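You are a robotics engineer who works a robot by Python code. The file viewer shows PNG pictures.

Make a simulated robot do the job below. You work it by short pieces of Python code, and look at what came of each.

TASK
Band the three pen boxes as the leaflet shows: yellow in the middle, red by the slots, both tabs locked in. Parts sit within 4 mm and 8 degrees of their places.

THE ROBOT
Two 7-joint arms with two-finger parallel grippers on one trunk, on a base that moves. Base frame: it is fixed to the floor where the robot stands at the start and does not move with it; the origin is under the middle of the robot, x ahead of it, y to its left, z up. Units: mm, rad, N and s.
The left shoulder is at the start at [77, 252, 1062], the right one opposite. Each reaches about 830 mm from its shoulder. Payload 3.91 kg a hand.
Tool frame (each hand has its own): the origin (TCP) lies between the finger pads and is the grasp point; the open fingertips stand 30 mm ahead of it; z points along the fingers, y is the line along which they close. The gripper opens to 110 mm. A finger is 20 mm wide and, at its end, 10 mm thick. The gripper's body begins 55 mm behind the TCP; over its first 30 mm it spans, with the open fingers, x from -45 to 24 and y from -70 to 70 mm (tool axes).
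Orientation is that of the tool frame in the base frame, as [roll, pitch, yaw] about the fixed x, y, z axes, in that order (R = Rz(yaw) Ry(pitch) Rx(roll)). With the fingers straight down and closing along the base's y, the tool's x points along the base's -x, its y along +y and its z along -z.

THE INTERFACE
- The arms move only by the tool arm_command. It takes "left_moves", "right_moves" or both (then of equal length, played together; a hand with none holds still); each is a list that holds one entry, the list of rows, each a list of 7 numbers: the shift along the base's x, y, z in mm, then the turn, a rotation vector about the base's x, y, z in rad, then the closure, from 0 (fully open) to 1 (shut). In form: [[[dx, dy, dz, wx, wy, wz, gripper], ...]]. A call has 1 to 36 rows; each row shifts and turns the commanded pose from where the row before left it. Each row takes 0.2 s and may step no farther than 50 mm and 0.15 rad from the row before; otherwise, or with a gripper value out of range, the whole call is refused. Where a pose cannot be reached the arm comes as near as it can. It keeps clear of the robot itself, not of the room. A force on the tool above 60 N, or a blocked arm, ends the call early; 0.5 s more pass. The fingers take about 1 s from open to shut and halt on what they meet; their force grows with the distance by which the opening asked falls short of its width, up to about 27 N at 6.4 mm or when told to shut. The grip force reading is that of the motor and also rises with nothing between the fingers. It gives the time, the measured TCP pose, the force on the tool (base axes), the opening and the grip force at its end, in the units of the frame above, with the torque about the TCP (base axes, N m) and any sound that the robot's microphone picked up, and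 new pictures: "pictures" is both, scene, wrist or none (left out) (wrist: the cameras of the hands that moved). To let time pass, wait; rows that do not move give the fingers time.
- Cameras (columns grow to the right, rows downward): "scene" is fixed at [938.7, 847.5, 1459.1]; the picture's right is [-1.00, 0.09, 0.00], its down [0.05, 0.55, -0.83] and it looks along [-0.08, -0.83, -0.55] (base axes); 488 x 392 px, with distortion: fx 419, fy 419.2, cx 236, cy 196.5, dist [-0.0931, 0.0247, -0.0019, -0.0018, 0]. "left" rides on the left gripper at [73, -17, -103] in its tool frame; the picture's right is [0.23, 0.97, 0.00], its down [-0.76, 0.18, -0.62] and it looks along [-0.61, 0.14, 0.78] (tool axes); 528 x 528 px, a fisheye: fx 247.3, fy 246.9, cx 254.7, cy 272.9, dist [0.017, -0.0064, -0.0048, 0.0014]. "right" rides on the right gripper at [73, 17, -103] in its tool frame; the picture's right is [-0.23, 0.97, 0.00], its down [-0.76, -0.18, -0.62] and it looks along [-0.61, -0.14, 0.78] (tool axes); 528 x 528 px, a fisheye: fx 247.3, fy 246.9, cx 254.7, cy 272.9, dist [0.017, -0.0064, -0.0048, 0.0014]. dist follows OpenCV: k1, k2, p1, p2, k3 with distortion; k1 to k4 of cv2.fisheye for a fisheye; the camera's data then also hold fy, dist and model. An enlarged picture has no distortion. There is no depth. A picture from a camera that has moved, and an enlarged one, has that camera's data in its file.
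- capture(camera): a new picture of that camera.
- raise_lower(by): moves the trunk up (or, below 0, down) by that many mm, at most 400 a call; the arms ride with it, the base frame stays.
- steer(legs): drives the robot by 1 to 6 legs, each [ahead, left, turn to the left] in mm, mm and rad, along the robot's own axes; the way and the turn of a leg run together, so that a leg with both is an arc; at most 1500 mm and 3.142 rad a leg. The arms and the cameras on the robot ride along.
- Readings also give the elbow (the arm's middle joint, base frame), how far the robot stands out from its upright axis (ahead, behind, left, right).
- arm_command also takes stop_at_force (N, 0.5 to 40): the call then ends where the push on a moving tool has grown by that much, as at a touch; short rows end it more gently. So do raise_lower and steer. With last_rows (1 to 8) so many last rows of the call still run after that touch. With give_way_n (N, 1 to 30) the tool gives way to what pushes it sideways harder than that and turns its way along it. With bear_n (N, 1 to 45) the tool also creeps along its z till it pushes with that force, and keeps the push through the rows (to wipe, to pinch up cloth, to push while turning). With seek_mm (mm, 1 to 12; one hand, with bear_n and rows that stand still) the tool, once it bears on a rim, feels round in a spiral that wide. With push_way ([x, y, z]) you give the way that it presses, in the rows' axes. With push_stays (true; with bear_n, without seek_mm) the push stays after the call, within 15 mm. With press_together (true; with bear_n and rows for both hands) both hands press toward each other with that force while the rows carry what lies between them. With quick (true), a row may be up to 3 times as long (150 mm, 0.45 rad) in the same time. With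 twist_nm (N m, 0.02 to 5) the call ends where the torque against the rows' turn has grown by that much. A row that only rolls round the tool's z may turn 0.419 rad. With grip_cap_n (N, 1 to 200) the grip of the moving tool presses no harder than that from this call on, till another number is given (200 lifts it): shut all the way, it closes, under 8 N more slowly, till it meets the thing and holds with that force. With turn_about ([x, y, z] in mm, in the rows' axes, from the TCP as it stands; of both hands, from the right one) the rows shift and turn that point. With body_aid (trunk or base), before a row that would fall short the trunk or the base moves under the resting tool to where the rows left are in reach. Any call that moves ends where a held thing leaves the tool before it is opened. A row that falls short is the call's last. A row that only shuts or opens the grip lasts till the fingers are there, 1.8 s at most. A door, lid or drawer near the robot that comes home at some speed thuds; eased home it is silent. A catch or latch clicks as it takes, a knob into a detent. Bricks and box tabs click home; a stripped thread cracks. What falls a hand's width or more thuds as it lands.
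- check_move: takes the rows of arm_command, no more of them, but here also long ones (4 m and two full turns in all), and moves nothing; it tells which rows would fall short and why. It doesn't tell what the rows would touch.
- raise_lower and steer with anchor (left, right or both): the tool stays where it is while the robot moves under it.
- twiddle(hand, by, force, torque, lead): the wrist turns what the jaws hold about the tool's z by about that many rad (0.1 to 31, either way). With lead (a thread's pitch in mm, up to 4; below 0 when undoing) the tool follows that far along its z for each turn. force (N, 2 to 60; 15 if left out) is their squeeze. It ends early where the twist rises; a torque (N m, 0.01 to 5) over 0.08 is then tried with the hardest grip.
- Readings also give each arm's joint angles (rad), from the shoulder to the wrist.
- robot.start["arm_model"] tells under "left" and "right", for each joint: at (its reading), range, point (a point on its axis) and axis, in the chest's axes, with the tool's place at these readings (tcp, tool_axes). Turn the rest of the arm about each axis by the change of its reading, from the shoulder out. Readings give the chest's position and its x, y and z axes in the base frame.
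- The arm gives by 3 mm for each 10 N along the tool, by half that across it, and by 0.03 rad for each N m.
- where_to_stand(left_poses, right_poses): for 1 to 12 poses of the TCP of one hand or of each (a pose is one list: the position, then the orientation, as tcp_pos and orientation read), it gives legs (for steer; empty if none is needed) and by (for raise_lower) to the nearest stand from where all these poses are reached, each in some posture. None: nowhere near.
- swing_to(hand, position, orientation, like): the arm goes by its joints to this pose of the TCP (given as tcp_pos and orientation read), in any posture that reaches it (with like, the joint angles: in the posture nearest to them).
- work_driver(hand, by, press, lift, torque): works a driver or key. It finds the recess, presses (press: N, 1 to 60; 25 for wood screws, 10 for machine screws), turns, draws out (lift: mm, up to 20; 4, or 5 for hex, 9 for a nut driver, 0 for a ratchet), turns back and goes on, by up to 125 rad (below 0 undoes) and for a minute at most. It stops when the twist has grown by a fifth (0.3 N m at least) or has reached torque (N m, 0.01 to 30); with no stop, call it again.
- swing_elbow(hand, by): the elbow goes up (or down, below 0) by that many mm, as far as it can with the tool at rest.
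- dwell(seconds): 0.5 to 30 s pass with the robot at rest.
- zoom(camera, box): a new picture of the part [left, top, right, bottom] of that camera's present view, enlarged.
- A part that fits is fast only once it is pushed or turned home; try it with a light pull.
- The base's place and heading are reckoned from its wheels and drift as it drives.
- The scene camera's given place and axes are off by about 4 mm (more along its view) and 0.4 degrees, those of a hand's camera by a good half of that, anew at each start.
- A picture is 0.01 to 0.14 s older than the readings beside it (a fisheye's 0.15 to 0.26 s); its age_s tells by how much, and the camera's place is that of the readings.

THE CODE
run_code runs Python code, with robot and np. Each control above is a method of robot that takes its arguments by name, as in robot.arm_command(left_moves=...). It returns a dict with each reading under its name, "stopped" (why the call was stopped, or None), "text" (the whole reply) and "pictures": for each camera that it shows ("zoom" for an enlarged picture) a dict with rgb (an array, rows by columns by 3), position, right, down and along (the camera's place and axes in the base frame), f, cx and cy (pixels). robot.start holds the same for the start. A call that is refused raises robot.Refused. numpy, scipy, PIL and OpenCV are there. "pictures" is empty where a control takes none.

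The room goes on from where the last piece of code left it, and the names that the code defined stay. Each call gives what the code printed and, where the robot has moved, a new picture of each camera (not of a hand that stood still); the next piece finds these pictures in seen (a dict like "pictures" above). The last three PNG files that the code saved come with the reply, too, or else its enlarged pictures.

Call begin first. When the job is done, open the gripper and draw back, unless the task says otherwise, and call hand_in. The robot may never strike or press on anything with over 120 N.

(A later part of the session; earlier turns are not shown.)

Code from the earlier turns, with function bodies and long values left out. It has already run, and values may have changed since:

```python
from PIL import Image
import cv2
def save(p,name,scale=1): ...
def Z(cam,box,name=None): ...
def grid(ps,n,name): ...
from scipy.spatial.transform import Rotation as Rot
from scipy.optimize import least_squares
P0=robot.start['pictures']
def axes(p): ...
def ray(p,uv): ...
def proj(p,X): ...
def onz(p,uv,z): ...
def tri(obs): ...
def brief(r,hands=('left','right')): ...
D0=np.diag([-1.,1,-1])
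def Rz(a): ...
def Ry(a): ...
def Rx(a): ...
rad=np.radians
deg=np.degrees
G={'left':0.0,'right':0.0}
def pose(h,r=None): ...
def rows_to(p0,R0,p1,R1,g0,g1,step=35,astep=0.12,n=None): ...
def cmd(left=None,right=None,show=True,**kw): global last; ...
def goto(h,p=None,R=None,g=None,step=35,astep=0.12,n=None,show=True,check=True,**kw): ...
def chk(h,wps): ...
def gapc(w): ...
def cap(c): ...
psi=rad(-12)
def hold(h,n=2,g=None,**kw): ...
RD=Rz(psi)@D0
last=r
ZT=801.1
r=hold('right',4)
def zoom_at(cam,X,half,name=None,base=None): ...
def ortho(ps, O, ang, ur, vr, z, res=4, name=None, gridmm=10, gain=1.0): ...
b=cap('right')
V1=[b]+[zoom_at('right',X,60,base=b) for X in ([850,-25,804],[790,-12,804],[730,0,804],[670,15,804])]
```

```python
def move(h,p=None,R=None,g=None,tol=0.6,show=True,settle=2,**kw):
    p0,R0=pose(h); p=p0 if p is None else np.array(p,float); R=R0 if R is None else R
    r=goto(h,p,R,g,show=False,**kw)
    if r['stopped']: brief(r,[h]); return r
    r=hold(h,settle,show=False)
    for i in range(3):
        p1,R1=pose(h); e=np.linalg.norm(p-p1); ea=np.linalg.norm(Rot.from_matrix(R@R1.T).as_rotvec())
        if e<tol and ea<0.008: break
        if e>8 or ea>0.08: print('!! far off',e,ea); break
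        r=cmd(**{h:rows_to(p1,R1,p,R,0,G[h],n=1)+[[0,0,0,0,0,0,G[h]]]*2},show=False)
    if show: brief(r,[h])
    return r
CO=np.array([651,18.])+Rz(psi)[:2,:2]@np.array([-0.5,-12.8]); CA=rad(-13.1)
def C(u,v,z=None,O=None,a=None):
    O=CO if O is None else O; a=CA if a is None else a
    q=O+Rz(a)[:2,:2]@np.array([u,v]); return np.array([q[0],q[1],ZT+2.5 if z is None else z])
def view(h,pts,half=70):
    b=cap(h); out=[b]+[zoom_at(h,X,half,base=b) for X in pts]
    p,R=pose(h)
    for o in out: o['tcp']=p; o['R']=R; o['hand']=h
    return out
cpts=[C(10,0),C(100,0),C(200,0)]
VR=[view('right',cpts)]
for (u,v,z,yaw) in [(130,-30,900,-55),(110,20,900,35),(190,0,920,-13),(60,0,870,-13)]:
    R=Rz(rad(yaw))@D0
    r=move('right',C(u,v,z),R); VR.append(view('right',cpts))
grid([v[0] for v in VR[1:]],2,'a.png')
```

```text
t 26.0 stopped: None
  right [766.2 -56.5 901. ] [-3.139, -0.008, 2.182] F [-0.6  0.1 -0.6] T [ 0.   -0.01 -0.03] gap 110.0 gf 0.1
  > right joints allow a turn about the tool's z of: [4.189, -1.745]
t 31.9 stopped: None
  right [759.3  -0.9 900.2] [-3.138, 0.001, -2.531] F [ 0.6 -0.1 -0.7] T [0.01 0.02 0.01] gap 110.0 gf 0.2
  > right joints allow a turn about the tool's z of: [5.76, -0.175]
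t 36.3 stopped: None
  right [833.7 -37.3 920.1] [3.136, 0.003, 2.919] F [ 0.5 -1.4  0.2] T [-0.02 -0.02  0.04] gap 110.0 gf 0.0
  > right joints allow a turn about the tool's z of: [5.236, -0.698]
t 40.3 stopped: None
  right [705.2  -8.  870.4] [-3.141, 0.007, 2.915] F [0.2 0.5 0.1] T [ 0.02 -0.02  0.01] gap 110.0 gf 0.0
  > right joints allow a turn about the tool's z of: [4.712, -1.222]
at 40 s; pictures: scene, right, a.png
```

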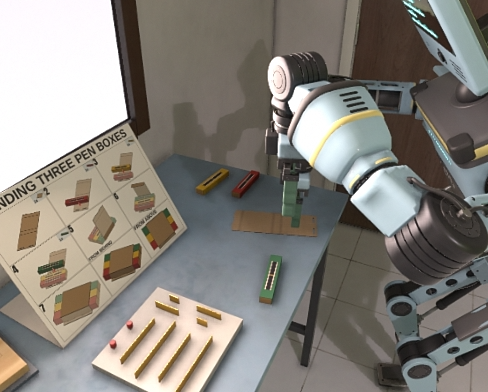

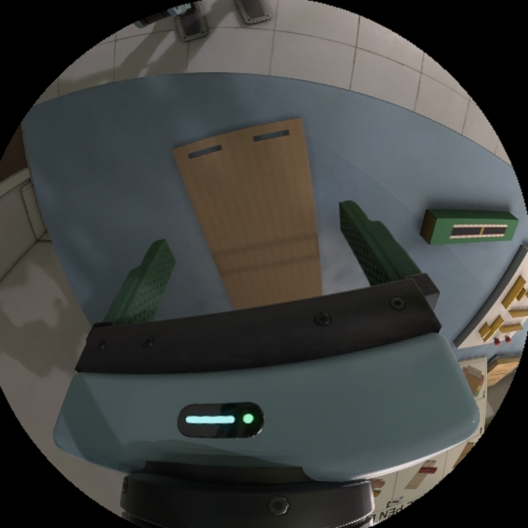

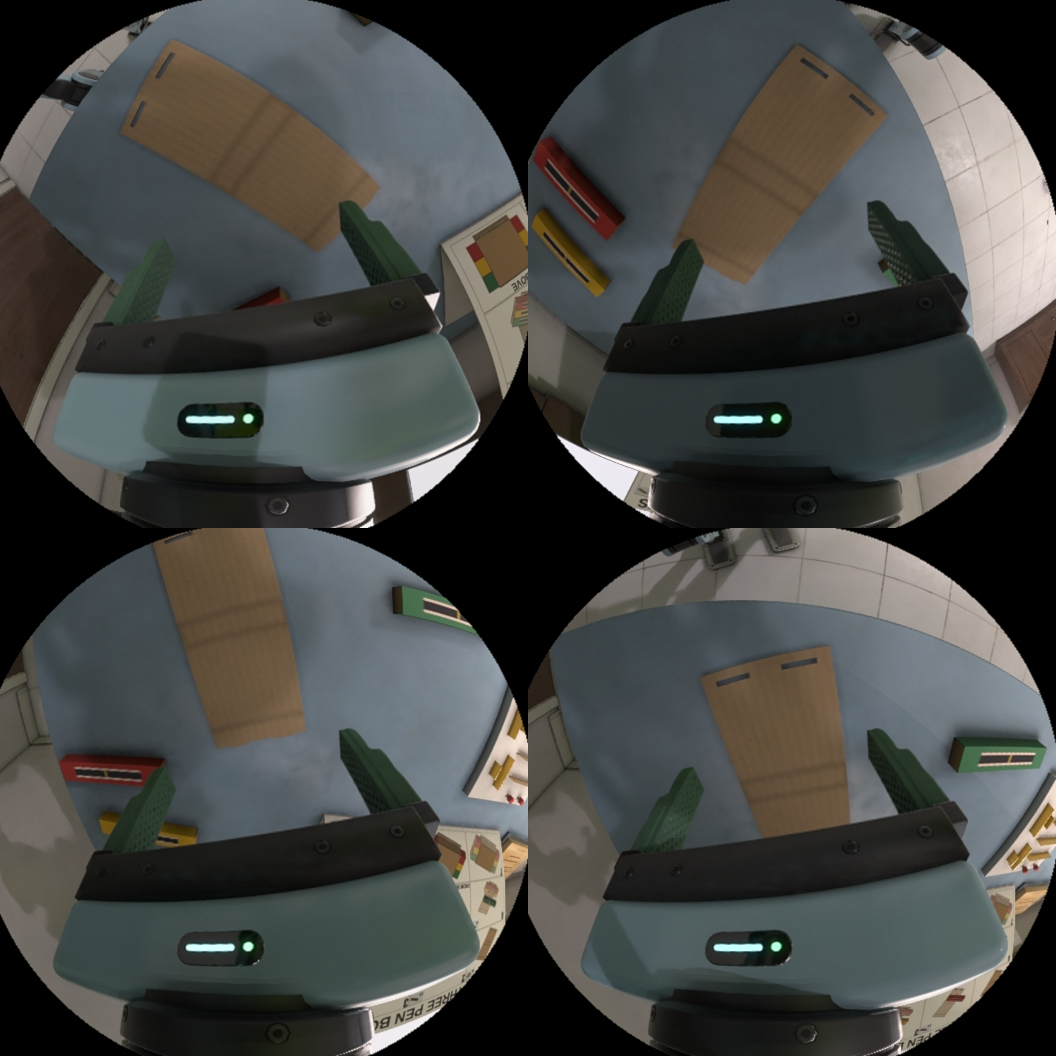

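```python
from scipy.ndimage import map_coordinates, gaussian_filter1d
CAL={'right':np.zeros(6),'left':np.zeros(6),'scene':np.zeros(6)}
def corr(p,c=None):
    if c is None: c=CAL[p['hand']]
    A=axes(p); q=dict(p)
    U_,_,Vt=np.linalg.svd(A); A=U_@Vt
    q['position']=np.array(p['position'])+A.T@c[:3]
    A2=Rot.from_rotvec(c[3:]/1000).as_matrix().T@A
    q['right'],q['down'],q['along']=A2
    return q
def edgepts(p,A,B,nrm,chan,search=4,n=8,thr=12):
    # nrm points from inside (high chan) to outside
    im=chan(np.asarray(p['rgb']).astype(float)); out=[]; H,W=im.shape
    A=np.array(A);B=np.array(B); s=np.arange(-search,search+.01,0.1); t=(B-A)/np.linalg.norm(B-A)
    for f in (np.arange(n)+.5)/n:
        X0=A+(B-A)*f; prof=0; ok=True
        for dt in (-1,-.5,0,.5,1):
            X=X0+dt*t+s[:,None]*nrm; uv=proj(p,X)
            if uv.min()<2 or uv[:,0].max()>W-3 or uv[:,1].max()>H-3 or (X0-p['position'])@p['along']<=0: ok=False;break
            prof=prof+map_coordinates(im,[uv[:,1],uv[:,0]],order=1)/5
        if not ok: continue
        g=-gaussian_filter1d(prof,3,order=1); k=np.argmax(g)
        if k<6 or k>len(s)-7: continue
        if prof[max(0,k-12)]-prof[min(len(s)-1,k+12)]<thr: continue
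        out.append(proj(p,X0+s[k]*nrm))
    return out
RB=lambda a:a[...,0]-a[...,2]
def card_edges(q):
    W,L,s0,s1,sa,sb=q
    # (u0,v0,u1,v1,nu,nv)
    E=[(5,W/2,210,W/2,0,1),(5,-W/2,210,-W/2,0,-1),(0,-W/2+4,0,W/2-4,-1,0),(L,-8,L,8,1,0),(L,36,L,42,1,0),(L,-36,L,-42,1,0)]
    for sg in (1,-1):
        E+=[(s0,sg*(sa+3),s0,sg*(sb-3),1,0),(s1,sg*(sa+3),s1,sg*(sb-3),-1,0)]
    return E
def collect(views,q,O,a,zc,search=4):
    obs=[]
    for vi,v in enumerate(views):
        for p in v[1:]:
            pc=corr(p)
            for ei,(u0,v0,u1,v1,nu,nv) in enumerate(card_edges(q)):
                A=C(u0,v0,zc,O,a);B=C(u1,v1,zc,O,a); nrm=Rz(a)@np.array([nu,nv,0.])
                if (pc['position']-A)@nrm>5: continue
                L=np.linalg.norm(B-A)
                for uv in edgepts(pc,A,B,nrm,RB,search=search if ei<6 else min(search,2.5),n=max(2,int(L/10))):
                    obs.append((vi,p,ei,uv))
    return obs
def prep(obs):
    out=[]
    for vi,p,ei,uv in obs:
        o,d=ray(p,uv); A=axes(p); out.append((np.array(p['position']),A,A@d,ei,vi))
    return out
def resid(x,ob,prior=True):
    c=x[:6]; O=x[6:8]; a=x[8]/1000; zc=x[9]; E=card_edges(x[10:16]); Rc=Rot.from_rotvec(c[3:]/1000).as_matrix(); res=[]; Ra=Rz(a)[:2,:2]
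    for pos,A,dc,ei,vi in ob:
        o=pos+A.T@c[:3]; d=A.T@(Rc@dc); X=o+d*(zc-o[2])/d[2]; uvv=Ra.T@(X[:2]-O)
        u0,v0,u1,v1,nu,nv=E[ei]; res.append((uvv[0]-u0)*nu+(uvv[1]-v0)*nv)
    res=np.array(res)
    if prior: res=np.r_[res,c[:3]/2.5,c[3:]/4,(zc-ZT-2.5)*5,(x[14]-11)*1,(x[15]-35)*1]
    return res
q=np.array([89,215.7,6.5,10.5,11,35]); x=np.r_[np.zeros(6),CO,CA*1000,ZT+2.5,q]
for it in range(2):
    ob=prep(collect(VR,x[10:16],x[6:8],x[8]/1000,x[9],search=5 if it==0 else 2.5))
    sol=least_squares(resid,x,args=(ob,),loss='soft_l1',f_scale=0.3); x=sol.x; CAL['right']=x[:6].copy()
    rs=resid(x,ob,False); print(len(ob),x,np.median(abs(rs)),np.std(rs))
for vi in range(len(VR)):
    print(vi,[ (ei,round(float(np.median([r_ for r_,o_ in zip(rs,ob) if o_[4]==vi and o_[3]==ei])),2)) for ei in range(10) if any(o_[4]==vi and o_[3]==ei for o_ in ob)])
```

```text
340 [  -0.52   -1.72    0.2    -2.95    8.61   -0.75  648.46    6.57 -222.61  803.6    88.83  215.14    5.87   10.14   11.     35.  ] 0.2640437620823448 0.5385323841112734
348 [  -0.26   -1.79    0.17   -3.28    7.29   -1.19  648.36    6.6  -223.06  803.6    88.81  215.19    5.93   10.29   11.     35.  ] 0.26202389437034057 0.5478894115303726
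0 [(0, -0.24), (1, 0.31), (2, 0.75), (3, -0.64), (4, -0.03), (5, -0.49), (7, 0.62), (9, 0.69)]
1 [(0, -0.26), (1, 0.09), (2, -0.06), (4, 0.44), (5, 0.34), (7, -0.13), (9, -0.26)]
2 [(0, -0.01), (1, 0.03), (2, -0.94), (3, 1.49), (4, 1.6), (5, 1.42), (7, -1.1), (9, -1.15)]
3 [(0, 0.3), (1, -0.12), (2, 0.46), (3, -0.07), (4, 0.1), (5, -0.14), (7, 0.47), (9, 0.35)]
4 [(0, 1.03), (1, -1.19), (6, -0.06), (8, 0.06)]
at 40 s; pictures: none, as the robot has not moved
```

```python
CO=x[6:8].copy(); CA=x[8]/1000; ZC=ZT+2.5
RR=Rz(rad(-121))@D0
chk('right',[([760,-100,920],Rz(rad(-60))@D0),([810,-197,900],RR),([810,-197,835],RR),([903,-223,900],Rz(rad(-128))@D0),([903,-223,835],Rz(rad(-128))@D0)])
r=move('right',[740,-50,920],Rz(rad(-30))@D0,show=False)
r=move('right',[810,-197,900],RR)
v1=view('right',[[810,-197,820],[903,-223,820]],half=85)
save(v1[1],'a.png'); save(v1[2],'b.png')
```

```text
right hand would fall short: row 4, 5 (row 4: the arm is stretched; short by 14.0 mm and 0.017 rad; the last pose is in reach with the trunk moved by -100.0 mm; with body_aid the robot looks for a place from which the rows are in reach)
t 49.8 stopped: None
  right [ 809.8 -198.1  902.3] [3.141, -0.002, 1.028] F [-0.9  0.   0.2] T [0.   0.01 0.02] gap 110.0 gf 0.1
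  > right joints allow a turn about the tool's z of: [3.316, -2.443]
at 50 s; pictures: scene, right, a.png, b.png
```

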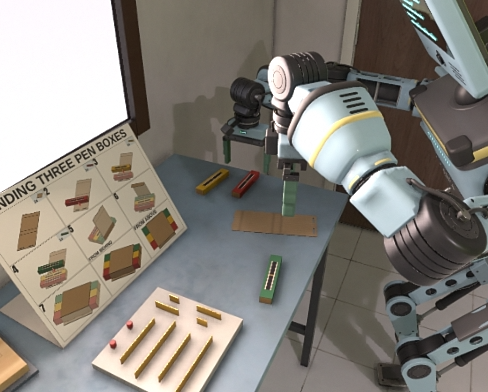

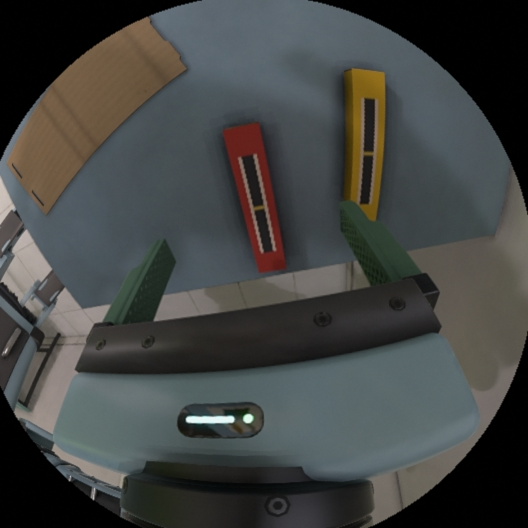

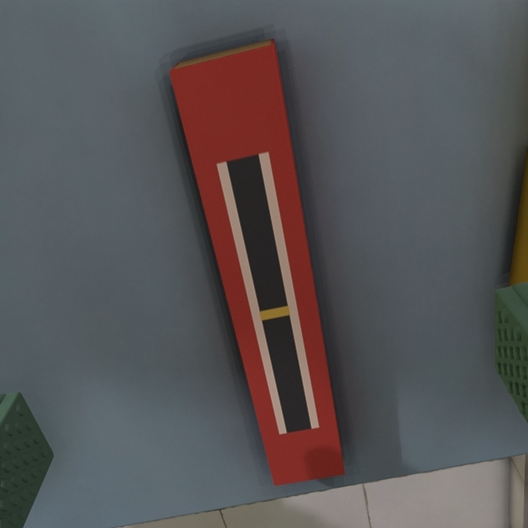

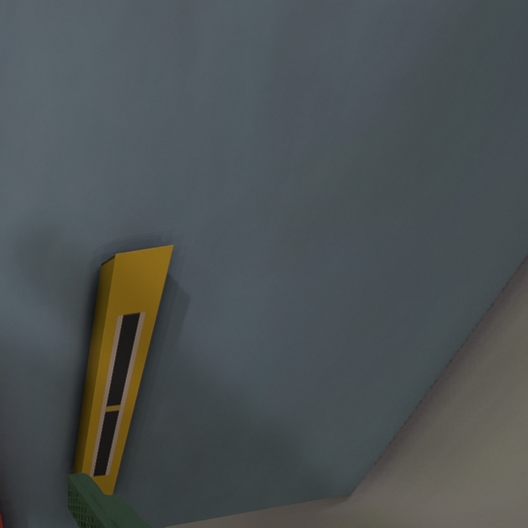

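```python
r=hold('right',3)
v1=view('right',[[810,-197,820]],half=85)
p=corr(v1[1])
sz=Z('scene',[190,155,270,210]); 
# height from the yellow mark in the middle, seen in several views
def blob(p,uv,rad_,fn):
    a=np.asarray(p['rgb']).astype(float); yy,xx=np.mgrid[:a.shape[0],:a.shape[1]]
    w=np.clip(fn(a),0,None)*((xx-uv[0])**2+(yy-uv[1])**2<rad_**2); return np.array([(w*xx).sum(),(w*yy).sum()])/w.sum()
YM=lambda a:np.minimum(a[...,0],a[...,1])-a[...,2]-25
u1=blob(v1[1],(275,313),25,YM); print(u1)
obs=[(p,u1)]
for k in (2,3):
    pk=corr(VR[k][0]); uv=proj(pk,onz(p,u1,820)); u=blob(pk,uv,7,lambda a:np.minimum(a[...,0],a[...,1])-a[...,2]-12); print(uv,u); obs.append((pk,u))
print(tri(obs))
Xr=onz(p,u1,820); print(Xr)
o=ortho(p,Xr,rad(59),(-80,80),(-30,30),820,6,'a.png',gridmm=5)
```

```text
t 50.5 stopped: None
  right [ 809.8 -197.9  902.1] [3.141, -0.002, 1.028] F [0.4 0.3 0.6] T [-0.02  0.01  0.04] gap 110.0 gf 0.0
  > right joints allow a turn about the tool's z of: [3.316, -2.443]
[274.96 309.64]
[ 42.26 193.  ] [ 41.14 190.02]
[108.39 247.93] [105.41 245.3 ]
(array([ 808.92, -204.09,  818.12]), array([2.12, 0.92, 1.79]))
[ 811.26 -202.04  820.  ]
at 51 s; pictures: scene, a.png
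```

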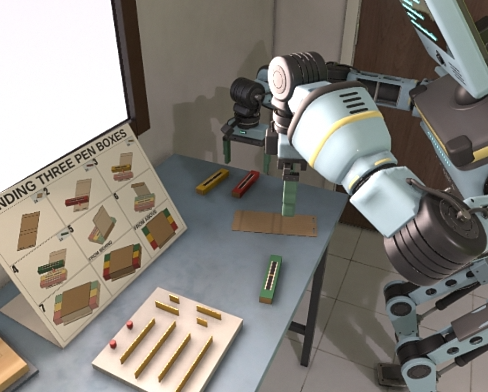

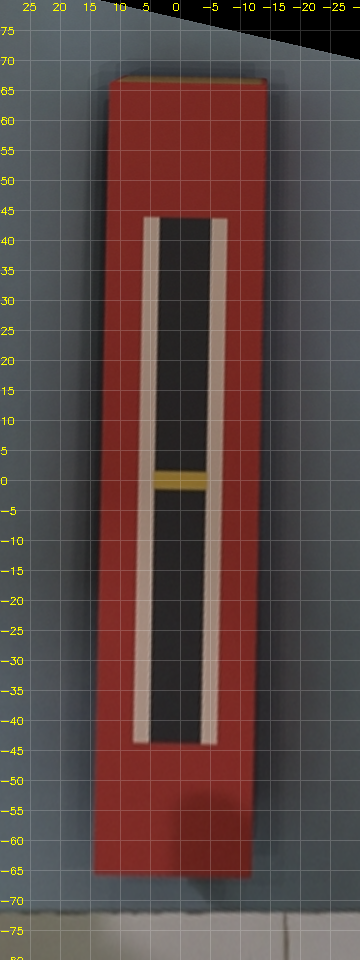

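```python
RR=Rz(rad(-122.15))@D0
r=move('right',[811,-202.3,865],RR,g=gapc(56))
r=move('right',[811,-202.3,835.5],RR,step=10)
v1=view('right',[[810,-202,820]],half=100); save(v1[1],'a.png')
```

```text
t 54.1 stopped: None
  right [ 811.9 -201.7  865.4] [3.142, 0.001, 1.009] F [-0.2  0.   0. ] T [ 0.06  0.02 -0.02] gap 56.4 gf 0.0
  > right joints allow a turn about the tool's z of: [3.316, -2.443]
t 57.6 stopped: None
  right [ 810.  -203.8  833.9] [3.141, -0.001, 1.012] F [ 0.3  0.4 -0.3] T [0.   0.01 0.  ] gap 56.4 gf 0.1
  > right joints allow a turn about the tool's z of: [3.491, -2.443]
at 58 s; pictures: scene, right, a.png
```

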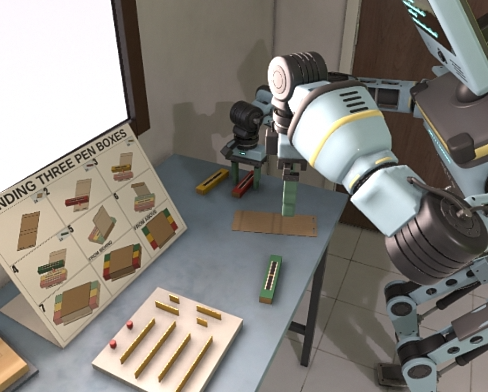

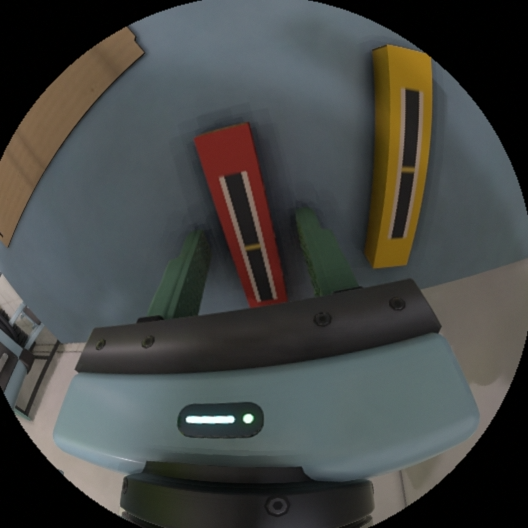

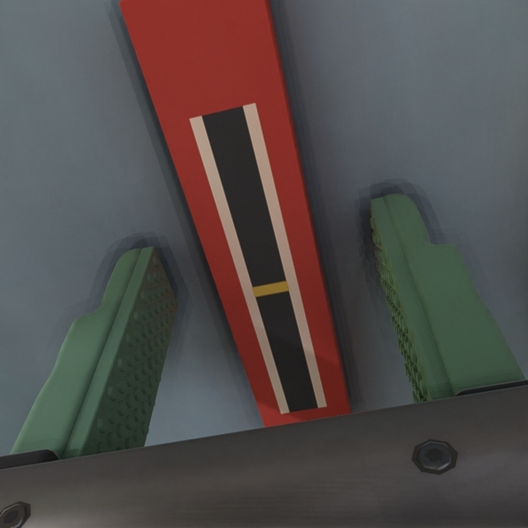

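```python
CMD={h:pose(h) for h in ('left','right')}
def cmd(left=None,right=None,show=True,**kw):
    global last
    a={}
    if left is not None: a['left_moves']=[left]
    if right is not None: a['right_moves']=[right]
    last=robot.arm_command(**a,**kw)
    for h,rows in (('left',left),('right',right)):
        if rows is None: continue
        G[h]=rows[-1][6]
        if last['stopped'] or any(k in kw for k in ('bear_n','give_way_n','turn_about')): CMD[h]=pose(h)
        else:
            p,R=CMD[h]; p=p.copy()
            for w in rows: p+=np.array(w[:3]); R=Rot.from_rotvec(w[3:6]).as_matrix()@R
            CMD[h]=(p,R)
    if show: brief(last,[h for h,x in (('left',left),('right',right)) if x is not None])
    return last
def brief(r,hands=('left','right')):
    print('t',r['time'],'stopped:',r['stopped'])
    for h in hands:
        p,R=pose(h,r); pc,Rc=CMD[h]
        print(' ',h,p,np.round(r[h+'_orientation'],3).tolist(),'err',p-pc,deg(Rot.from_matrix(R@Rc.T).as_rotvec()),'F',np.array(r.get(h+'_mean force',r[h+'_force'])),'T',np.array(r[h+'_wrist_torque']),'gap',r[h+'_finger_gap'],'gf',r[h+'_grasp_force'])
    for l in r['text'].split('\n'):
        if l!=r['stopped'] and not any(l.startswith(s) for s in ('time','left_','right_','trunk travel','robot x','stands out','chest ','right joints allow','left joints allow')): print('  >',l)
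def move(h,p=None,R=None,g=None,step=35,astep=0.12,n=None,settle=3,show=True,**kw):
    p0,R0=CMD[h]; p=p0 if p is None else np.array(p,float); R=R0 if R is None else R; g=G[h] if g is None else g
    rows=rows_to(p0,R0,p,R,0,g,step,astep,n)+[[0,0,0,0,0,0,float(g)]]*settle
    for i in range(0,len(rows),36):
        r=cmd(**{h:rows[i:i+36]},show=False,**kw)
        if r['stopped']: break
    if show or r['stopped']: brief(r,[h])
    return r
def rel(h,d,**kw): return move(h,CMD[h][0]+np.array(d,float),**kw)
r=hold('right',7,g=1.0,grip_cap_n=10)
r=rel('right',[0,0,40],step=10)
def inhand(h,ztool,name='a.png',res=6):
    # rectified view of a plane normal to the tool's z, about the TCP
    p,R=pose(h); X=p+R[:,2]*ztool; v=view(h,[X-R[:,0]*-15],half=110)
    a=np.arctan2(-R[1,0],-R[0,0])
    return ortho([corr(v[0]),corr(v[1])],X,a,(-80,60),(-35,35),X[2],res,name,gridmm=5)
o=inhand('right',833.9-820)
```

```text
t 61.7 stopped: None
  right [ 809.9 -203.8  834. ] [-3.141, 0.0, 1.005] err [-0.1  0.   0.1] [-0.01  0.09 -0.4 ] F [-0.09 -0.05  0.12] T [ 0.    0.   -0.02] gap 26.2 gf 8.1
t 63.6 stopped: None
  right [ 810.9 -202.5  874.5] [3.139, 0.003, 1.006] err [0.9 1.3 0.6] [-0.26  0.03 -0.34] F [-0.05 -0.3  -0.02] T [-0.03  0.04  0.01] gap 26.2 gf 7.7
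at 64 s; pictures: scene, right, a.png
```

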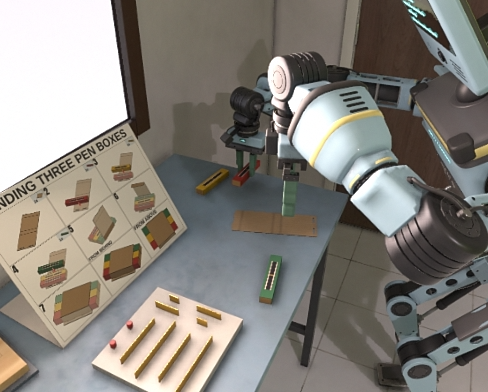

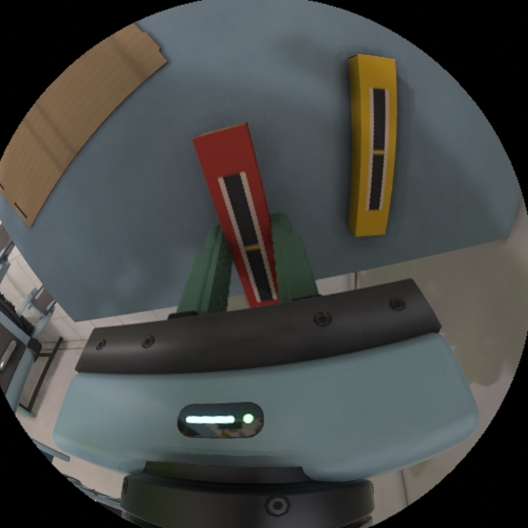

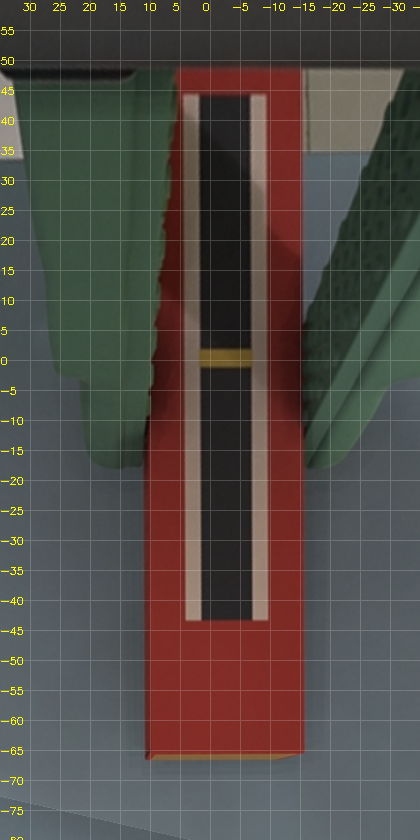

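```python
def totool(p,uv,zt,c=None):
    pc=corr(p,c); o,d=ray(pc,uv); R=p['R']; o=R.T@(o-p['tcp']); d=R.T@d; return o+d*(zt-o[2])/d[2]
for c in (np.zeros(6),CAL['right']):
    print(totool(v1[1],(153,248),30,c),totool(v1[1],(372,201),30,c),totool(v1[1],(271,289),13.9,c))
for v in VR+[v1]:
    p=v[0]; print(p['R'].T@(p['position']-p['tcp']), p['R'].T@p['along']*100, p['R'].T@p['right']*100)
ph=view('right',[pose('right')[0]+[0,0,-14]],half=60)[1]; save(ph,'a.png')
um=blob(ph,proj(corr(ph),pose('right')[0]+pose('right')[1]@[0,-2.4,14]),40,YM); print(um)
for c in (np.zeros(6),CAL['right']): print(totool(ph,um,13.9,c))
```

```text
[  9.11 -31.21  30.  ] [ 9.03 28.18 30.  ] [-0.9  -0.64 13.9 ]
[ 10.14 -29.84  30.  ] [10.27 29.05 30.  ] [ 0.44  0.45 13.9 ]
[  72.67   18.28 -104.81] [-60.56 -14.14  78.3 ] [-22.81  97.37  -0.05]
[  73.17   18.3  -104.37] [-60.75 -13.89  78.2 ] [-22.59  97.41  -0.25]
[  71.23   17.69 -104.54] [-60.67 -14.17  78.22] [-22.67  97.4    0.05]
[  74.48   16.67 -105.13] [-60.87 -14.14  78.07] [-22.57  97.42   0.04]
[  72.66   18.22 -103.12] [-60.72 -14.01  78.22] [-22.53  97.43  -0.04]
[  73.33   17.96 -104.92] [-60.86 -14.39  78.03] [-22.89  97.34   0.11]
[239.3 288.8]
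[-1.74 -3.44 13.9 ]
[-0.41 -2.35 13.9 ]
at 64 s; pictures: a.png
```

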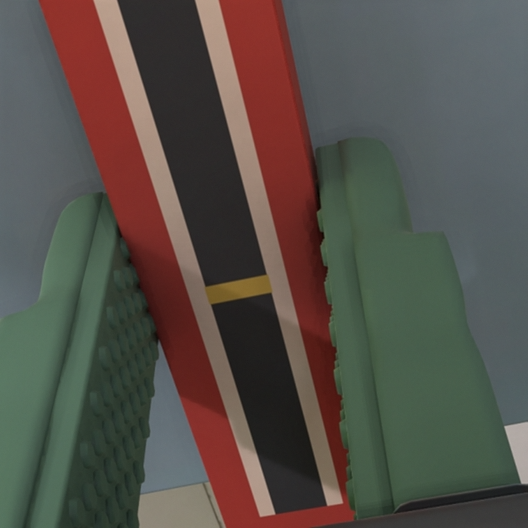

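```python
MT=np.mean([v[0]['R'].T@(v[0]['position']-v[0]['tcp']) for v in VR+[v1]],axis=0)
MA=np.mean([axes(v[0])@v[0]['R'] for v in VR+[v1]],axis=0); U_,_,Vt=np.linalg.svd(MA); MA=U_@Vt
print(MT,MA*100)
def blend(p,w):
    q=dict(p); pos=p['tcp']+p['R']@MT; A=MA@p['R'].T
    q['position']=(1-w)*np.array(p['position'])+w*pos; A=(1-w)*axes(p)+w*A; U_,_,Vt=np.linalg.svd(A); q['right'],q['down'],q['along']=U_@Vt
    return q
obs0=collect(VR,x[10:16],x[6:8],x[8]/1000,x[9],search=2.5)
for w in (0,0.5,1):
    ob=prep([(vi,blend(p,w),ei,uv) for vi,p,ei,uv in obs0])
    sol=least_squares(resid,x,args=(ob,),loss='soft_l1',f_scale=0.3); rs=resid(sol.x,ob,False); print(w,sol.x,np.median(abs(rs)),np.std(rs))
for p,uvs in ((v1[1],[((153,248),30),((372,201),30),((271,289),13.9)]),(ph,[(um,13.9)])):
    print([totool(blend(p,1),uv,z) for uv,z in uvs], p['R'].T@(p['position']-p['tcp']))
```

```text
[  72.93   17.85 -104.48] [[-22.68  97.39  -0.02]
 [-76.14 -17.74 -62.36]
 [-60.74 -14.12  78.18]]
0 [  -0.18   -1.78    0.06   -3.49    7.06   -1.14  648.4     6.63 -223.22  803.6    88.85  215.2     5.89   10.29   11.     35.  ] 0.2931351154058994 0.5450400165271245
0.5 [  -1.96   -0.61   -1.15   -0.3    20.13  -10.73  646.79    5.05 -207.89  803.6    89.42  217.07    6.95   10.51   11.     35.  ] 0.2754093453840909 0.7270142771730521
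1 [  -4.19    0.23   -2.22    1.32   33.12  -19.4   645.7     3.1  -193.14  803.6    89.89  218.24    7.38   10.67   11.     35.  ] 0.3341775665876653 0.9681523567574438
[array([ 10.21, -29.34,  30.  ]), array([10.41, 29.28, 30.  ]), array([ 0.61,  0.81, 13.9 ])] [  73.33   17.96 -104.92]
[array([ 0.55,  0.47, 13.9 ])] [  72.55   15.31 -105.18]
at 64 s; pictures: none, as the robot has not moved
```

```python
MTS={'right':[v[0]['R'].T@(v[0]['position']-v[0]['tcp']) for v in VR+[v1,[ph]]],'left':[]}
MAS={'right':[axes(v[0])@v[0]['R'] for v in VR+[v1,[ph]]],'left':[]}
def orth(A):
    U_,_,Vt=np.linalg.svd(A); return U_@Vt
def tpose(h,b=None):
    b=b or cap(h); p,R=pose(h)
    m=R.T@(b['position']-p)
    if not MTS[h] or np.linalg.norm(m-MTS[h][-1])>0.3: MTS[h].append(m); MAS[h].append(axes(b)@R)
    Rt=orth(axes(b)).T@orth(np.mean(MAS[h],axis=0)); return np.array(b['position'])-Rt@np.mean(MTS[h],axis=0),Rt
def toC(X,O=None,a=None):
    O=CO if O is None else O; a=CA if a is None else a
    q=Rz(a)[:2,:2].T@(np.array(X[:2])-O); return np.array([q[0],q[1],X[2]-ZT])
def st(h):
    p,R=tpose(h); print('  ',h,'card frame: cam',toC(p),'read',toC(pose(h)[0]),'cmd',toC(CMD[h][0]),'angerr',deg(Rot.from_matrix(R@CMD[h][1].T).as_rotvec())); return p,R
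st('right')
RP=Rz(CA-np.pi/2)@D0
r=move('right',C(23.3,0,880),RP,step=25); st('right')
r=move('right',C(23.3,0,845),RP,step=10); st('right')
v1=view('right',[C(20,20),C(20,-20)],half=90)
o=ortho([corr(p) for p in v1[:2]],CO,CA,(-15,120),(-80,80),ZC,5,'a.png',gain=1.3)
save(v1[1],'b.png')
```

```text
right card frame: cam [ 202.46 -167.55   74.06] read [ 204.77 -167.96   73.4 ] cmd [ 204.18 -169.43   72.8 ] angerr [-0.28  0.07 -0.41]
t 66.4 stopped: None
  right [669.4   0.7 880.4] [3.14, 0.003, 1.347] err [-1.68 -0.74  0.4 ] [-0.19 -0.05 -0.04] F [-0.09  0.23 -0.59] T [-0.02 -0.03  0.05] gap 26.2 gf 8.0
   right card frame: cam [22.68 -0.4  78.93] read [21.83 -1.1  79.3 ] cmd [23.3  0.  78.9] angerr [-0.15 -0.04 -0.2 ]
t 68.8 stopped: None
  right [670.3   1.5 844.8] [3.138, 0.003, 1.347] err [-0.78  0.06 -0.2 ] [-0.21 -0.16 -0.04] F [ 0.22  0.1  -0.28] T [ 0.   -0.02  0.01] gap 26.2 gf 8.0
   right card frame: cam [23.43  1.13 44.57] read [22.53 -0.12 43.7 ] cmd [23.3  0.  43.9] angerr [-0.26 -0.01 -0.1 ]
at 69 s; pictures: scene, right, a.png, b.png
```

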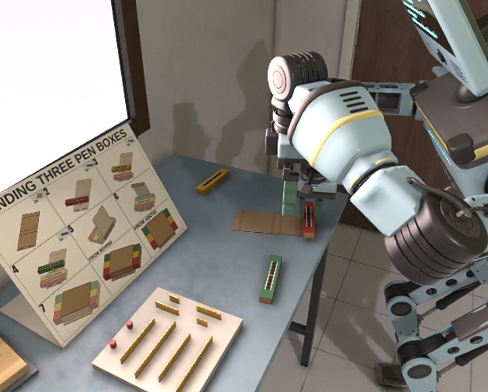

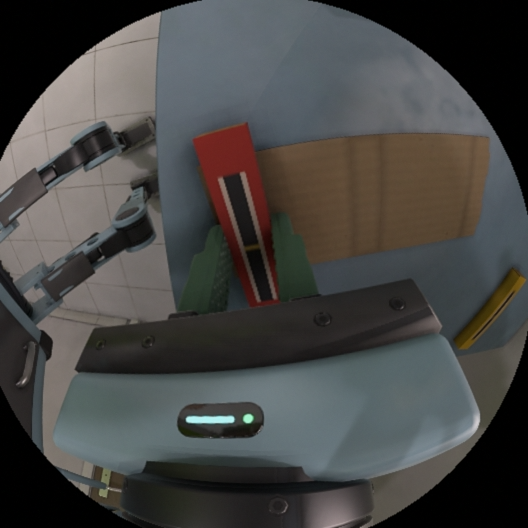

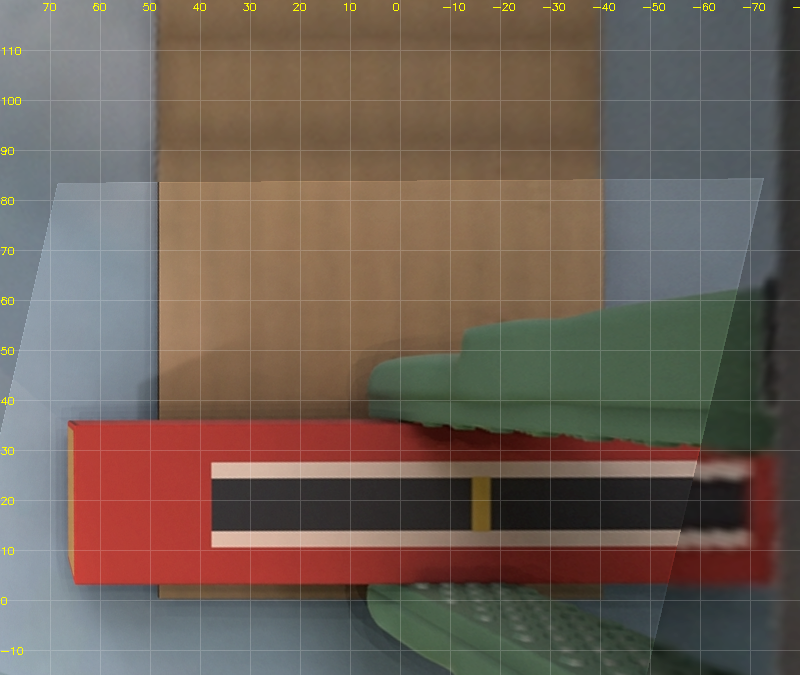

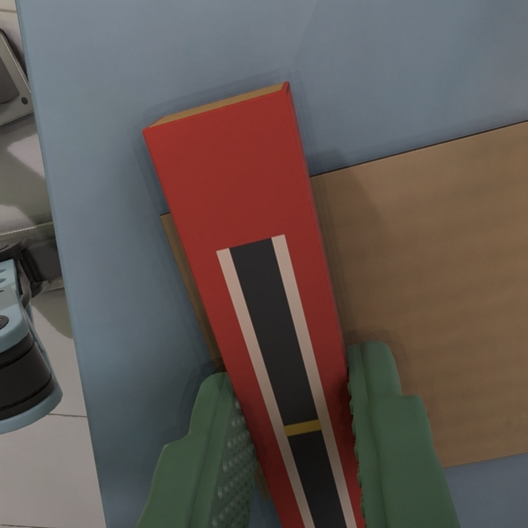

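```python
r=move('right',C(23.7,3.0,841),RP,step=5)
r=cmd(right=[[0,0,-1,0,0,0,1.0]]*9,stop_at_force=2.5); r=hold('right',3); st('right')
v1=view('right',[C(20,20)],half=100)
o=ortho([corr(p) for p in v1[:2]],CO,CA,(-15,120),(-80,80),ZC,5,'a.png',gain=1.3)
o=ortho([corr(p) for p in v1[:2]],CO,CA,(-15,60),(-80,80),ZC+19,5,'b.png',gain=1.3)
```

```text
t 69.9 stopped: None
  right [671.7   4.  841.3] [-3.142, 0.004, 1.34] err [-0.43 -0.28  0.3 ] [-0.23  0.03 -0.44] F [-0.31  0.09 -0.41] T [-0.01  0.03  0.02] gap 26.2 gf 8.0
t 71.9 stopped: stopped in row 8 (right hand): the force on the tool changed by as much as was asked; the commanded pose now lies on the row's line, as far along as the tool got
  right [671.8   4.1 835.4] [-3.142, 0.004, 1.34] err [0. 0. 0.] [0. 0. 0.] F [-0.1 -0.1  0.3] T [ 0.01 -0.01  0.03] gap 26.2 gf 7.1
t 73.0 stopped: None
  right [671.8   4.2 835.4] [-3.142, 0.002, 1.34] err [0.  0.1 0. ] [ 0.11 -0.03  0.  ] F [ 0.17 -0.37  0.25] T [ 0.01  0.01 -0.01] gap 26.2 gf 8.0
   right card frame: cam [23.42  3.63 35.84] read [23.39  2.85 34.3 ] cmd [23.41  2.75 34.3 ] angerr [ 0.19 -0.03 -0.02]
at 73 s; pictures: scene, right, a.png, b.png
```

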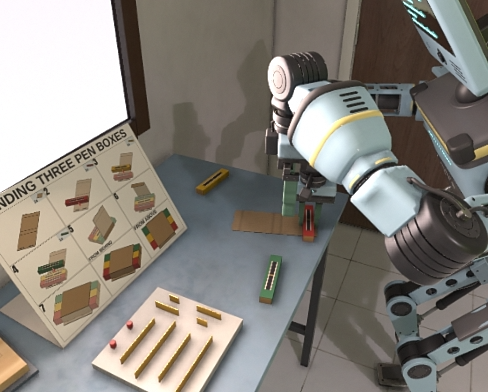

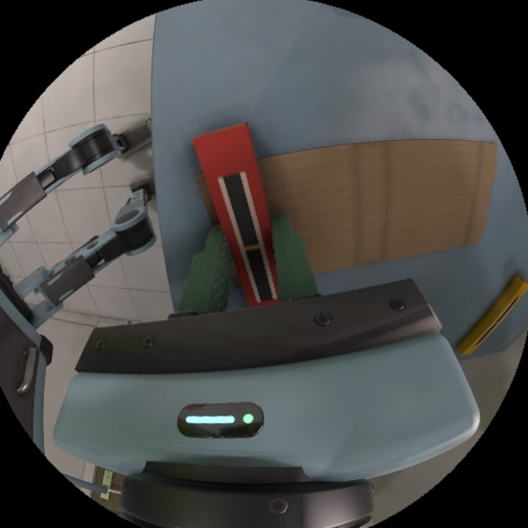

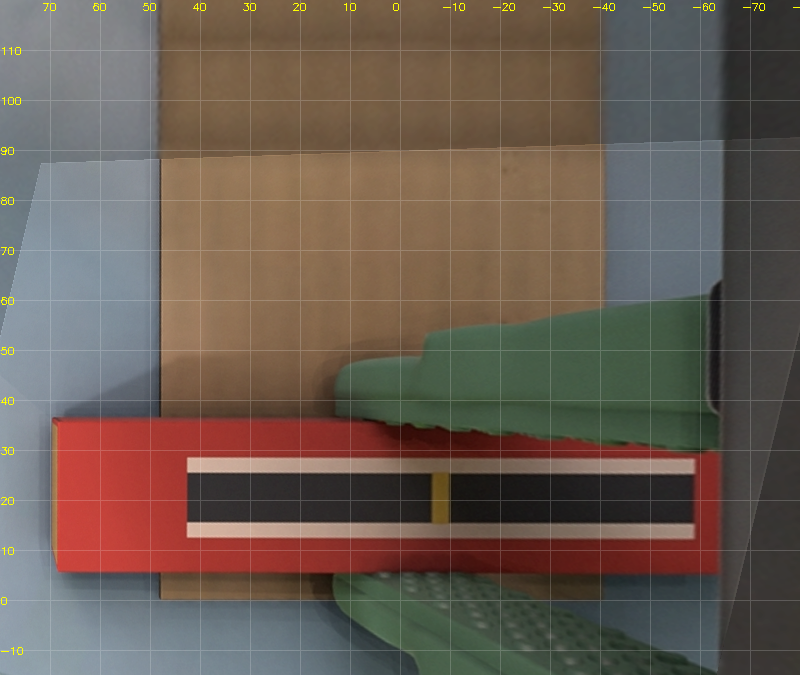

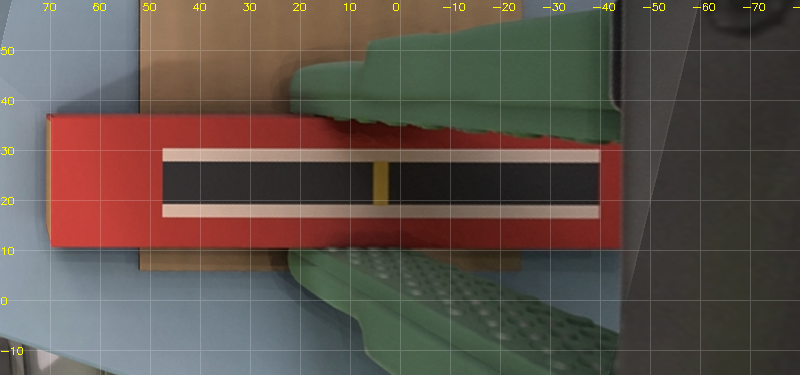

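```python
r=hold('right',5,g=gapc(50))
r=rel('right',[0,0,40],step=10,show=False); r=rel('right',[0,0,100])
Xy=onz(corr(dict(P0['scene'],hand='scene')),(212.5,178.5),820); print(Xy)
r=robot.raise_lower(by=-90); last=r; print(r['text'])
CMD={h:pose(h) for h in ('left','right')}
RY=Rz(rad(-128))@D0
chk('right',[([903,-227,880],RY),([903,-227,835],RY)])
```

```text
t 74.3 stopped: None
  right [671.8   4.2 835.4] [-3.142, 0.002, 1.34] err [0.  0.1 0. ] [ 0.11 -0.03  0.  ] F [ 0.27 -0.06  0.12] T [-0.02  0.01 -0.02] gap 50.3 gf 0.1
t 77.1 stopped: None
  right [670.9   4.  978.5] [-3.142, 0.002, 1.34] err [-0.9 -0.1  3.1] [ 0.11 -0.03  0.  ] F [-0.02 -0.1   0.45] T [-0.01  0.    0.  ] gap 50.3 gf 0.1
[ 907.36 -209.75  820.  ]
time: 78.8
left_tcp_pos: [782.2, 222.9, 986.3]
left_orientation: [-3.138, 0.003, 2.937]
left_force: [0.5, -0.3, 0.2]
left_wrist_torque: [-0.02, -0.02, -0.02]
left_finger_gap: 110.0
left_grasp_force: 0.0
left_joint angles: [2.435, 0.749, -1.244, 1.688, -1.342, 2.011, -2.122]
left_elbow: [661.8, 472.4, 1039.2]
right_tcp_pos: [673.1, 3.5, 888.4]
right_orientation: [-3.14, 0.004, 1.34]
right_force: [0.1, 0.5, -0.2]
right_wrist_torque: [0.0, -0.02, -0.01]
right_finger_gap: 50.3
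right_grasp_force: 0.0
right_joint angles: [2.238, 0.202, -1.272, 1.763, -1.492, 1.868, 0.03]
right_elbow: [585.9, -276.1, 987.1]
trunk travel left (down, up): [-234.0, 280.0]
robot x, y, heading: [228.8, 92.8, -0.201]
stands out: [568.0, 323.0, 533.0, 351.0]
chest position: [303.5, 78.9, 984.8]
chest axes: [[0.78, -0.1618, -0.6045], [0.2032, 0.9791, 0.0], [0.5918, -0.1228, 0.7966]]
every row is in reach
at 79 s; pictures: scene, right, left
```

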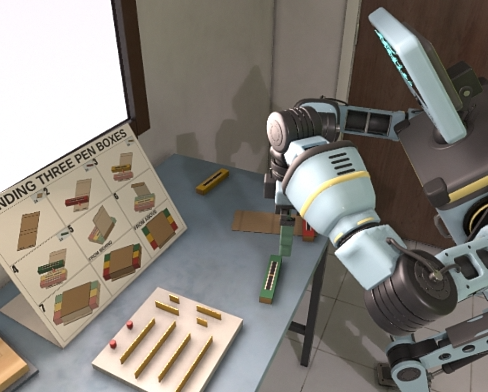

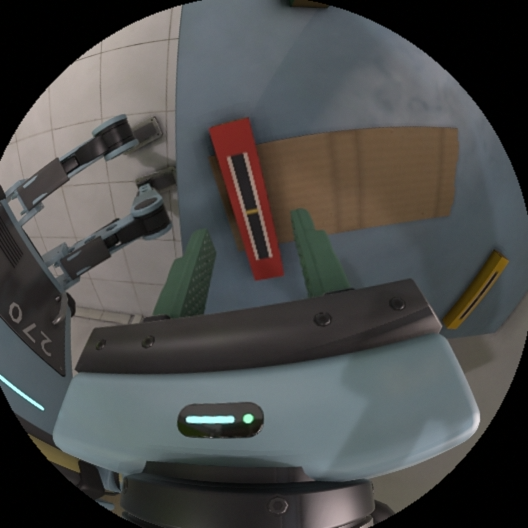

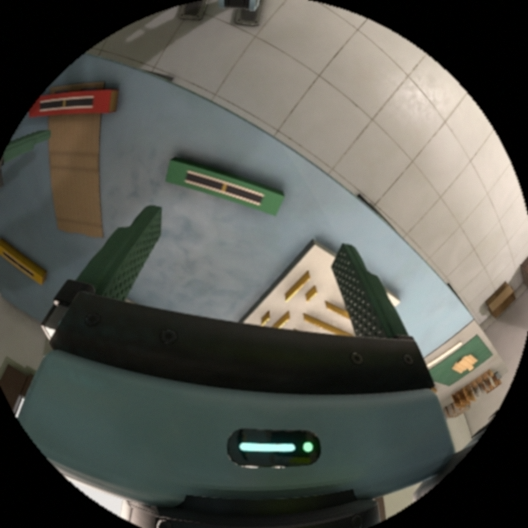

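```python
r=move('right',[903,-225,875],RY,g=gapc(60),step=30); st('right')
def boxfit(h,X,z,ang,name='a.png',half=95):
    v=view(h,[[X[0],X[1],z]],half=half); ps=[corr(p) for p in v]
    raw=ortho(ps,X,ang,(-80,80),(-30,30),z,5,None,gridmm=0).astype(float)
    dark=((raw.max(2)<75)&(raw.max(2)-raw.min(2)<22)&(raw.max(2)>5)).astype(np.uint8)
    dark[:,:75]=0; dark[:,-75:]=0; dark[:100]=0; dark[-100:]=0
    dark=cv2.morphologyEx(dark,cv2.MORPH_OPEN,np.ones((15,15),np.uint8))
    yy,xx=np.nonzero(dark); u=80-yy/5; vv=30-xx/5
    k,b0=np.polyfit(u,vv,1); uc=(np.percentile(u,1)+np.percentile(u,99))/2; vc=k*uc+b0
    Xc=C(uc,vc,z,np.array(X[:2]),ang); a2=ang+np.arctan(k)
    print('centre',Xc,'ang',deg(a2),'len',np.percentile(u,99)-np.percentile(u,1))
    ortho(ps,Xc,a2,(-80,80),(-30,30),z,5,name,gridmm=5)
    return Xc,a2
Xy,ay=boxfit('right',[903,-225],820,rad(52))
```

```text
t 82.1 stopped: None
  right [ 900.3 -224.7  872.1] [3.136, 0.0, 0.91] err [-2.7  0.3 -2.9] [-0.2  -0.25  0.14] F [-0.16 -0.53 -0.01] T [-0.05  0.04  0.02] gap 60.0 gf 0.1
   right card frame: cam [ 297.86 -170.18   72.45] read [ 296.87 -169.83   71.  ] cmd [ 299.57 -169.53   73.9 ] angerr [-0.14 -0.3   0.14]
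centre [ 900.06 -228.54  820.  ] ang 47.79407037618281 len 96.8
at 82 s; pictures: scene, right, a.png
```

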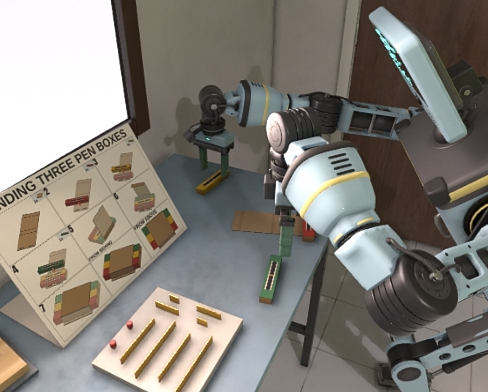

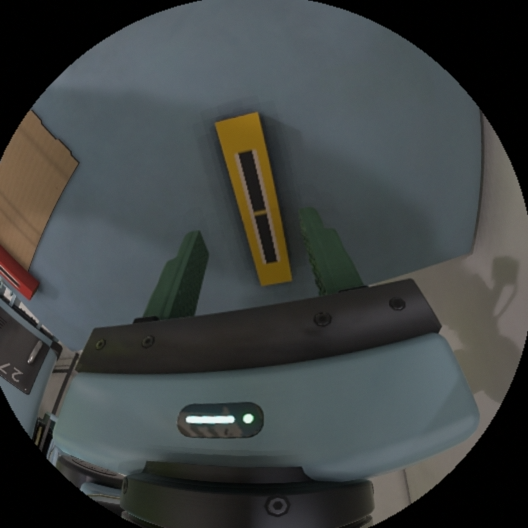

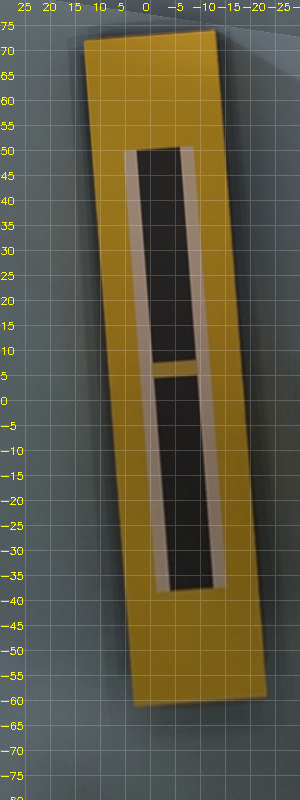

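```python
Xy2=C(6.3,-5,820,Xy[:2],ay); ay2=ay+rad(4.4); print(Xy2,deg(ay2))
RY=Rz(ay2-np.pi)@D0
def servo(h,p,R=None,**kw):
    # one correction of the command by the camera-derived pose
    pt,Rt=tpose(h); pr,_=pose(h); pm=0.6*pt+0.4*pr
    return move(h,CMD[h][0]+(np.array(p,float)-pm),R,**kw)
r=servo('right',[Xy2[0],Xy2[1],856],RY,step=10); st('right')
r=servo('right',[Xy2[0],Xy2[1],835],RY,step=7); st('right')
def mountview(h,half=110,zt=14):
    p,R=pose(h); v=view(h,[p+R@[15,0,zt]],half=half); out=[]
    for q in v:
        q=dict(q); A=orth(np.mean(MAS[h],axis=0)); q['position']=np.mean(MTS[h],axis=0); q['right'],q['down'],q['along']=A
        q=corr(q); q['position']=D0@q['position']
        for k in ('right','down','along'): q[k]=D0@q[k]
        out.append(q)
    return out
def inhand(h,zt,name='a.png',res=6):
    # picture up = tool -x, picture left = tool +y
    return ortho(mountview(h,zt=zt),[0,0],0,(-80,60),(-35,35),-zt,res,name,gridmm=5)
o=inhand('right',15)
```

```text
[ 908.   -227.23  820.  ] 52.19407037618281
t 82.7 stopped: None
  right [ 903.8 -226.   867.1] [3.136, 0.0, 0.91] err [-6.36  1.2   9.07] [-0.2  -0.25 -0.05] F [0.6 0.4 1. ] T [ 0.01 -0.01  0.  ] gap 60.0 gf 0.1
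  > right hand out of reach, approached as far as the arm can: row 1 (row 1: the arm is stretched; short by 4.0 mm and 0.0 rad)
   right card frame: cam [ 299.28 -169.39   66.03] read [ 300.57 -170.33   66.  ] cmd [ 307.04 -170.09   56.93] angerr [-0.09 -0.27  0.09]
t 84.5 stopped: None
  right [ 907.2 -226.9  834.7] [3.136, 0.0, 0.91] err [-7.79  2.25  8.78] [-0.2  -0.25 -0.05] F [0.33 0.15 0.32] T [ 0.02 -0.01  0.01] gap 60.0 gf 0.0
   right card frame: cam [ 303.85 -169.89   33.72] read [ 304.08 -170.45   33.6 ] cmd [ 312.17 -170.92   24.82] angerr [-0.15 -0.31  0.02]
at 85 s; pictures: scene, right, a.png
```

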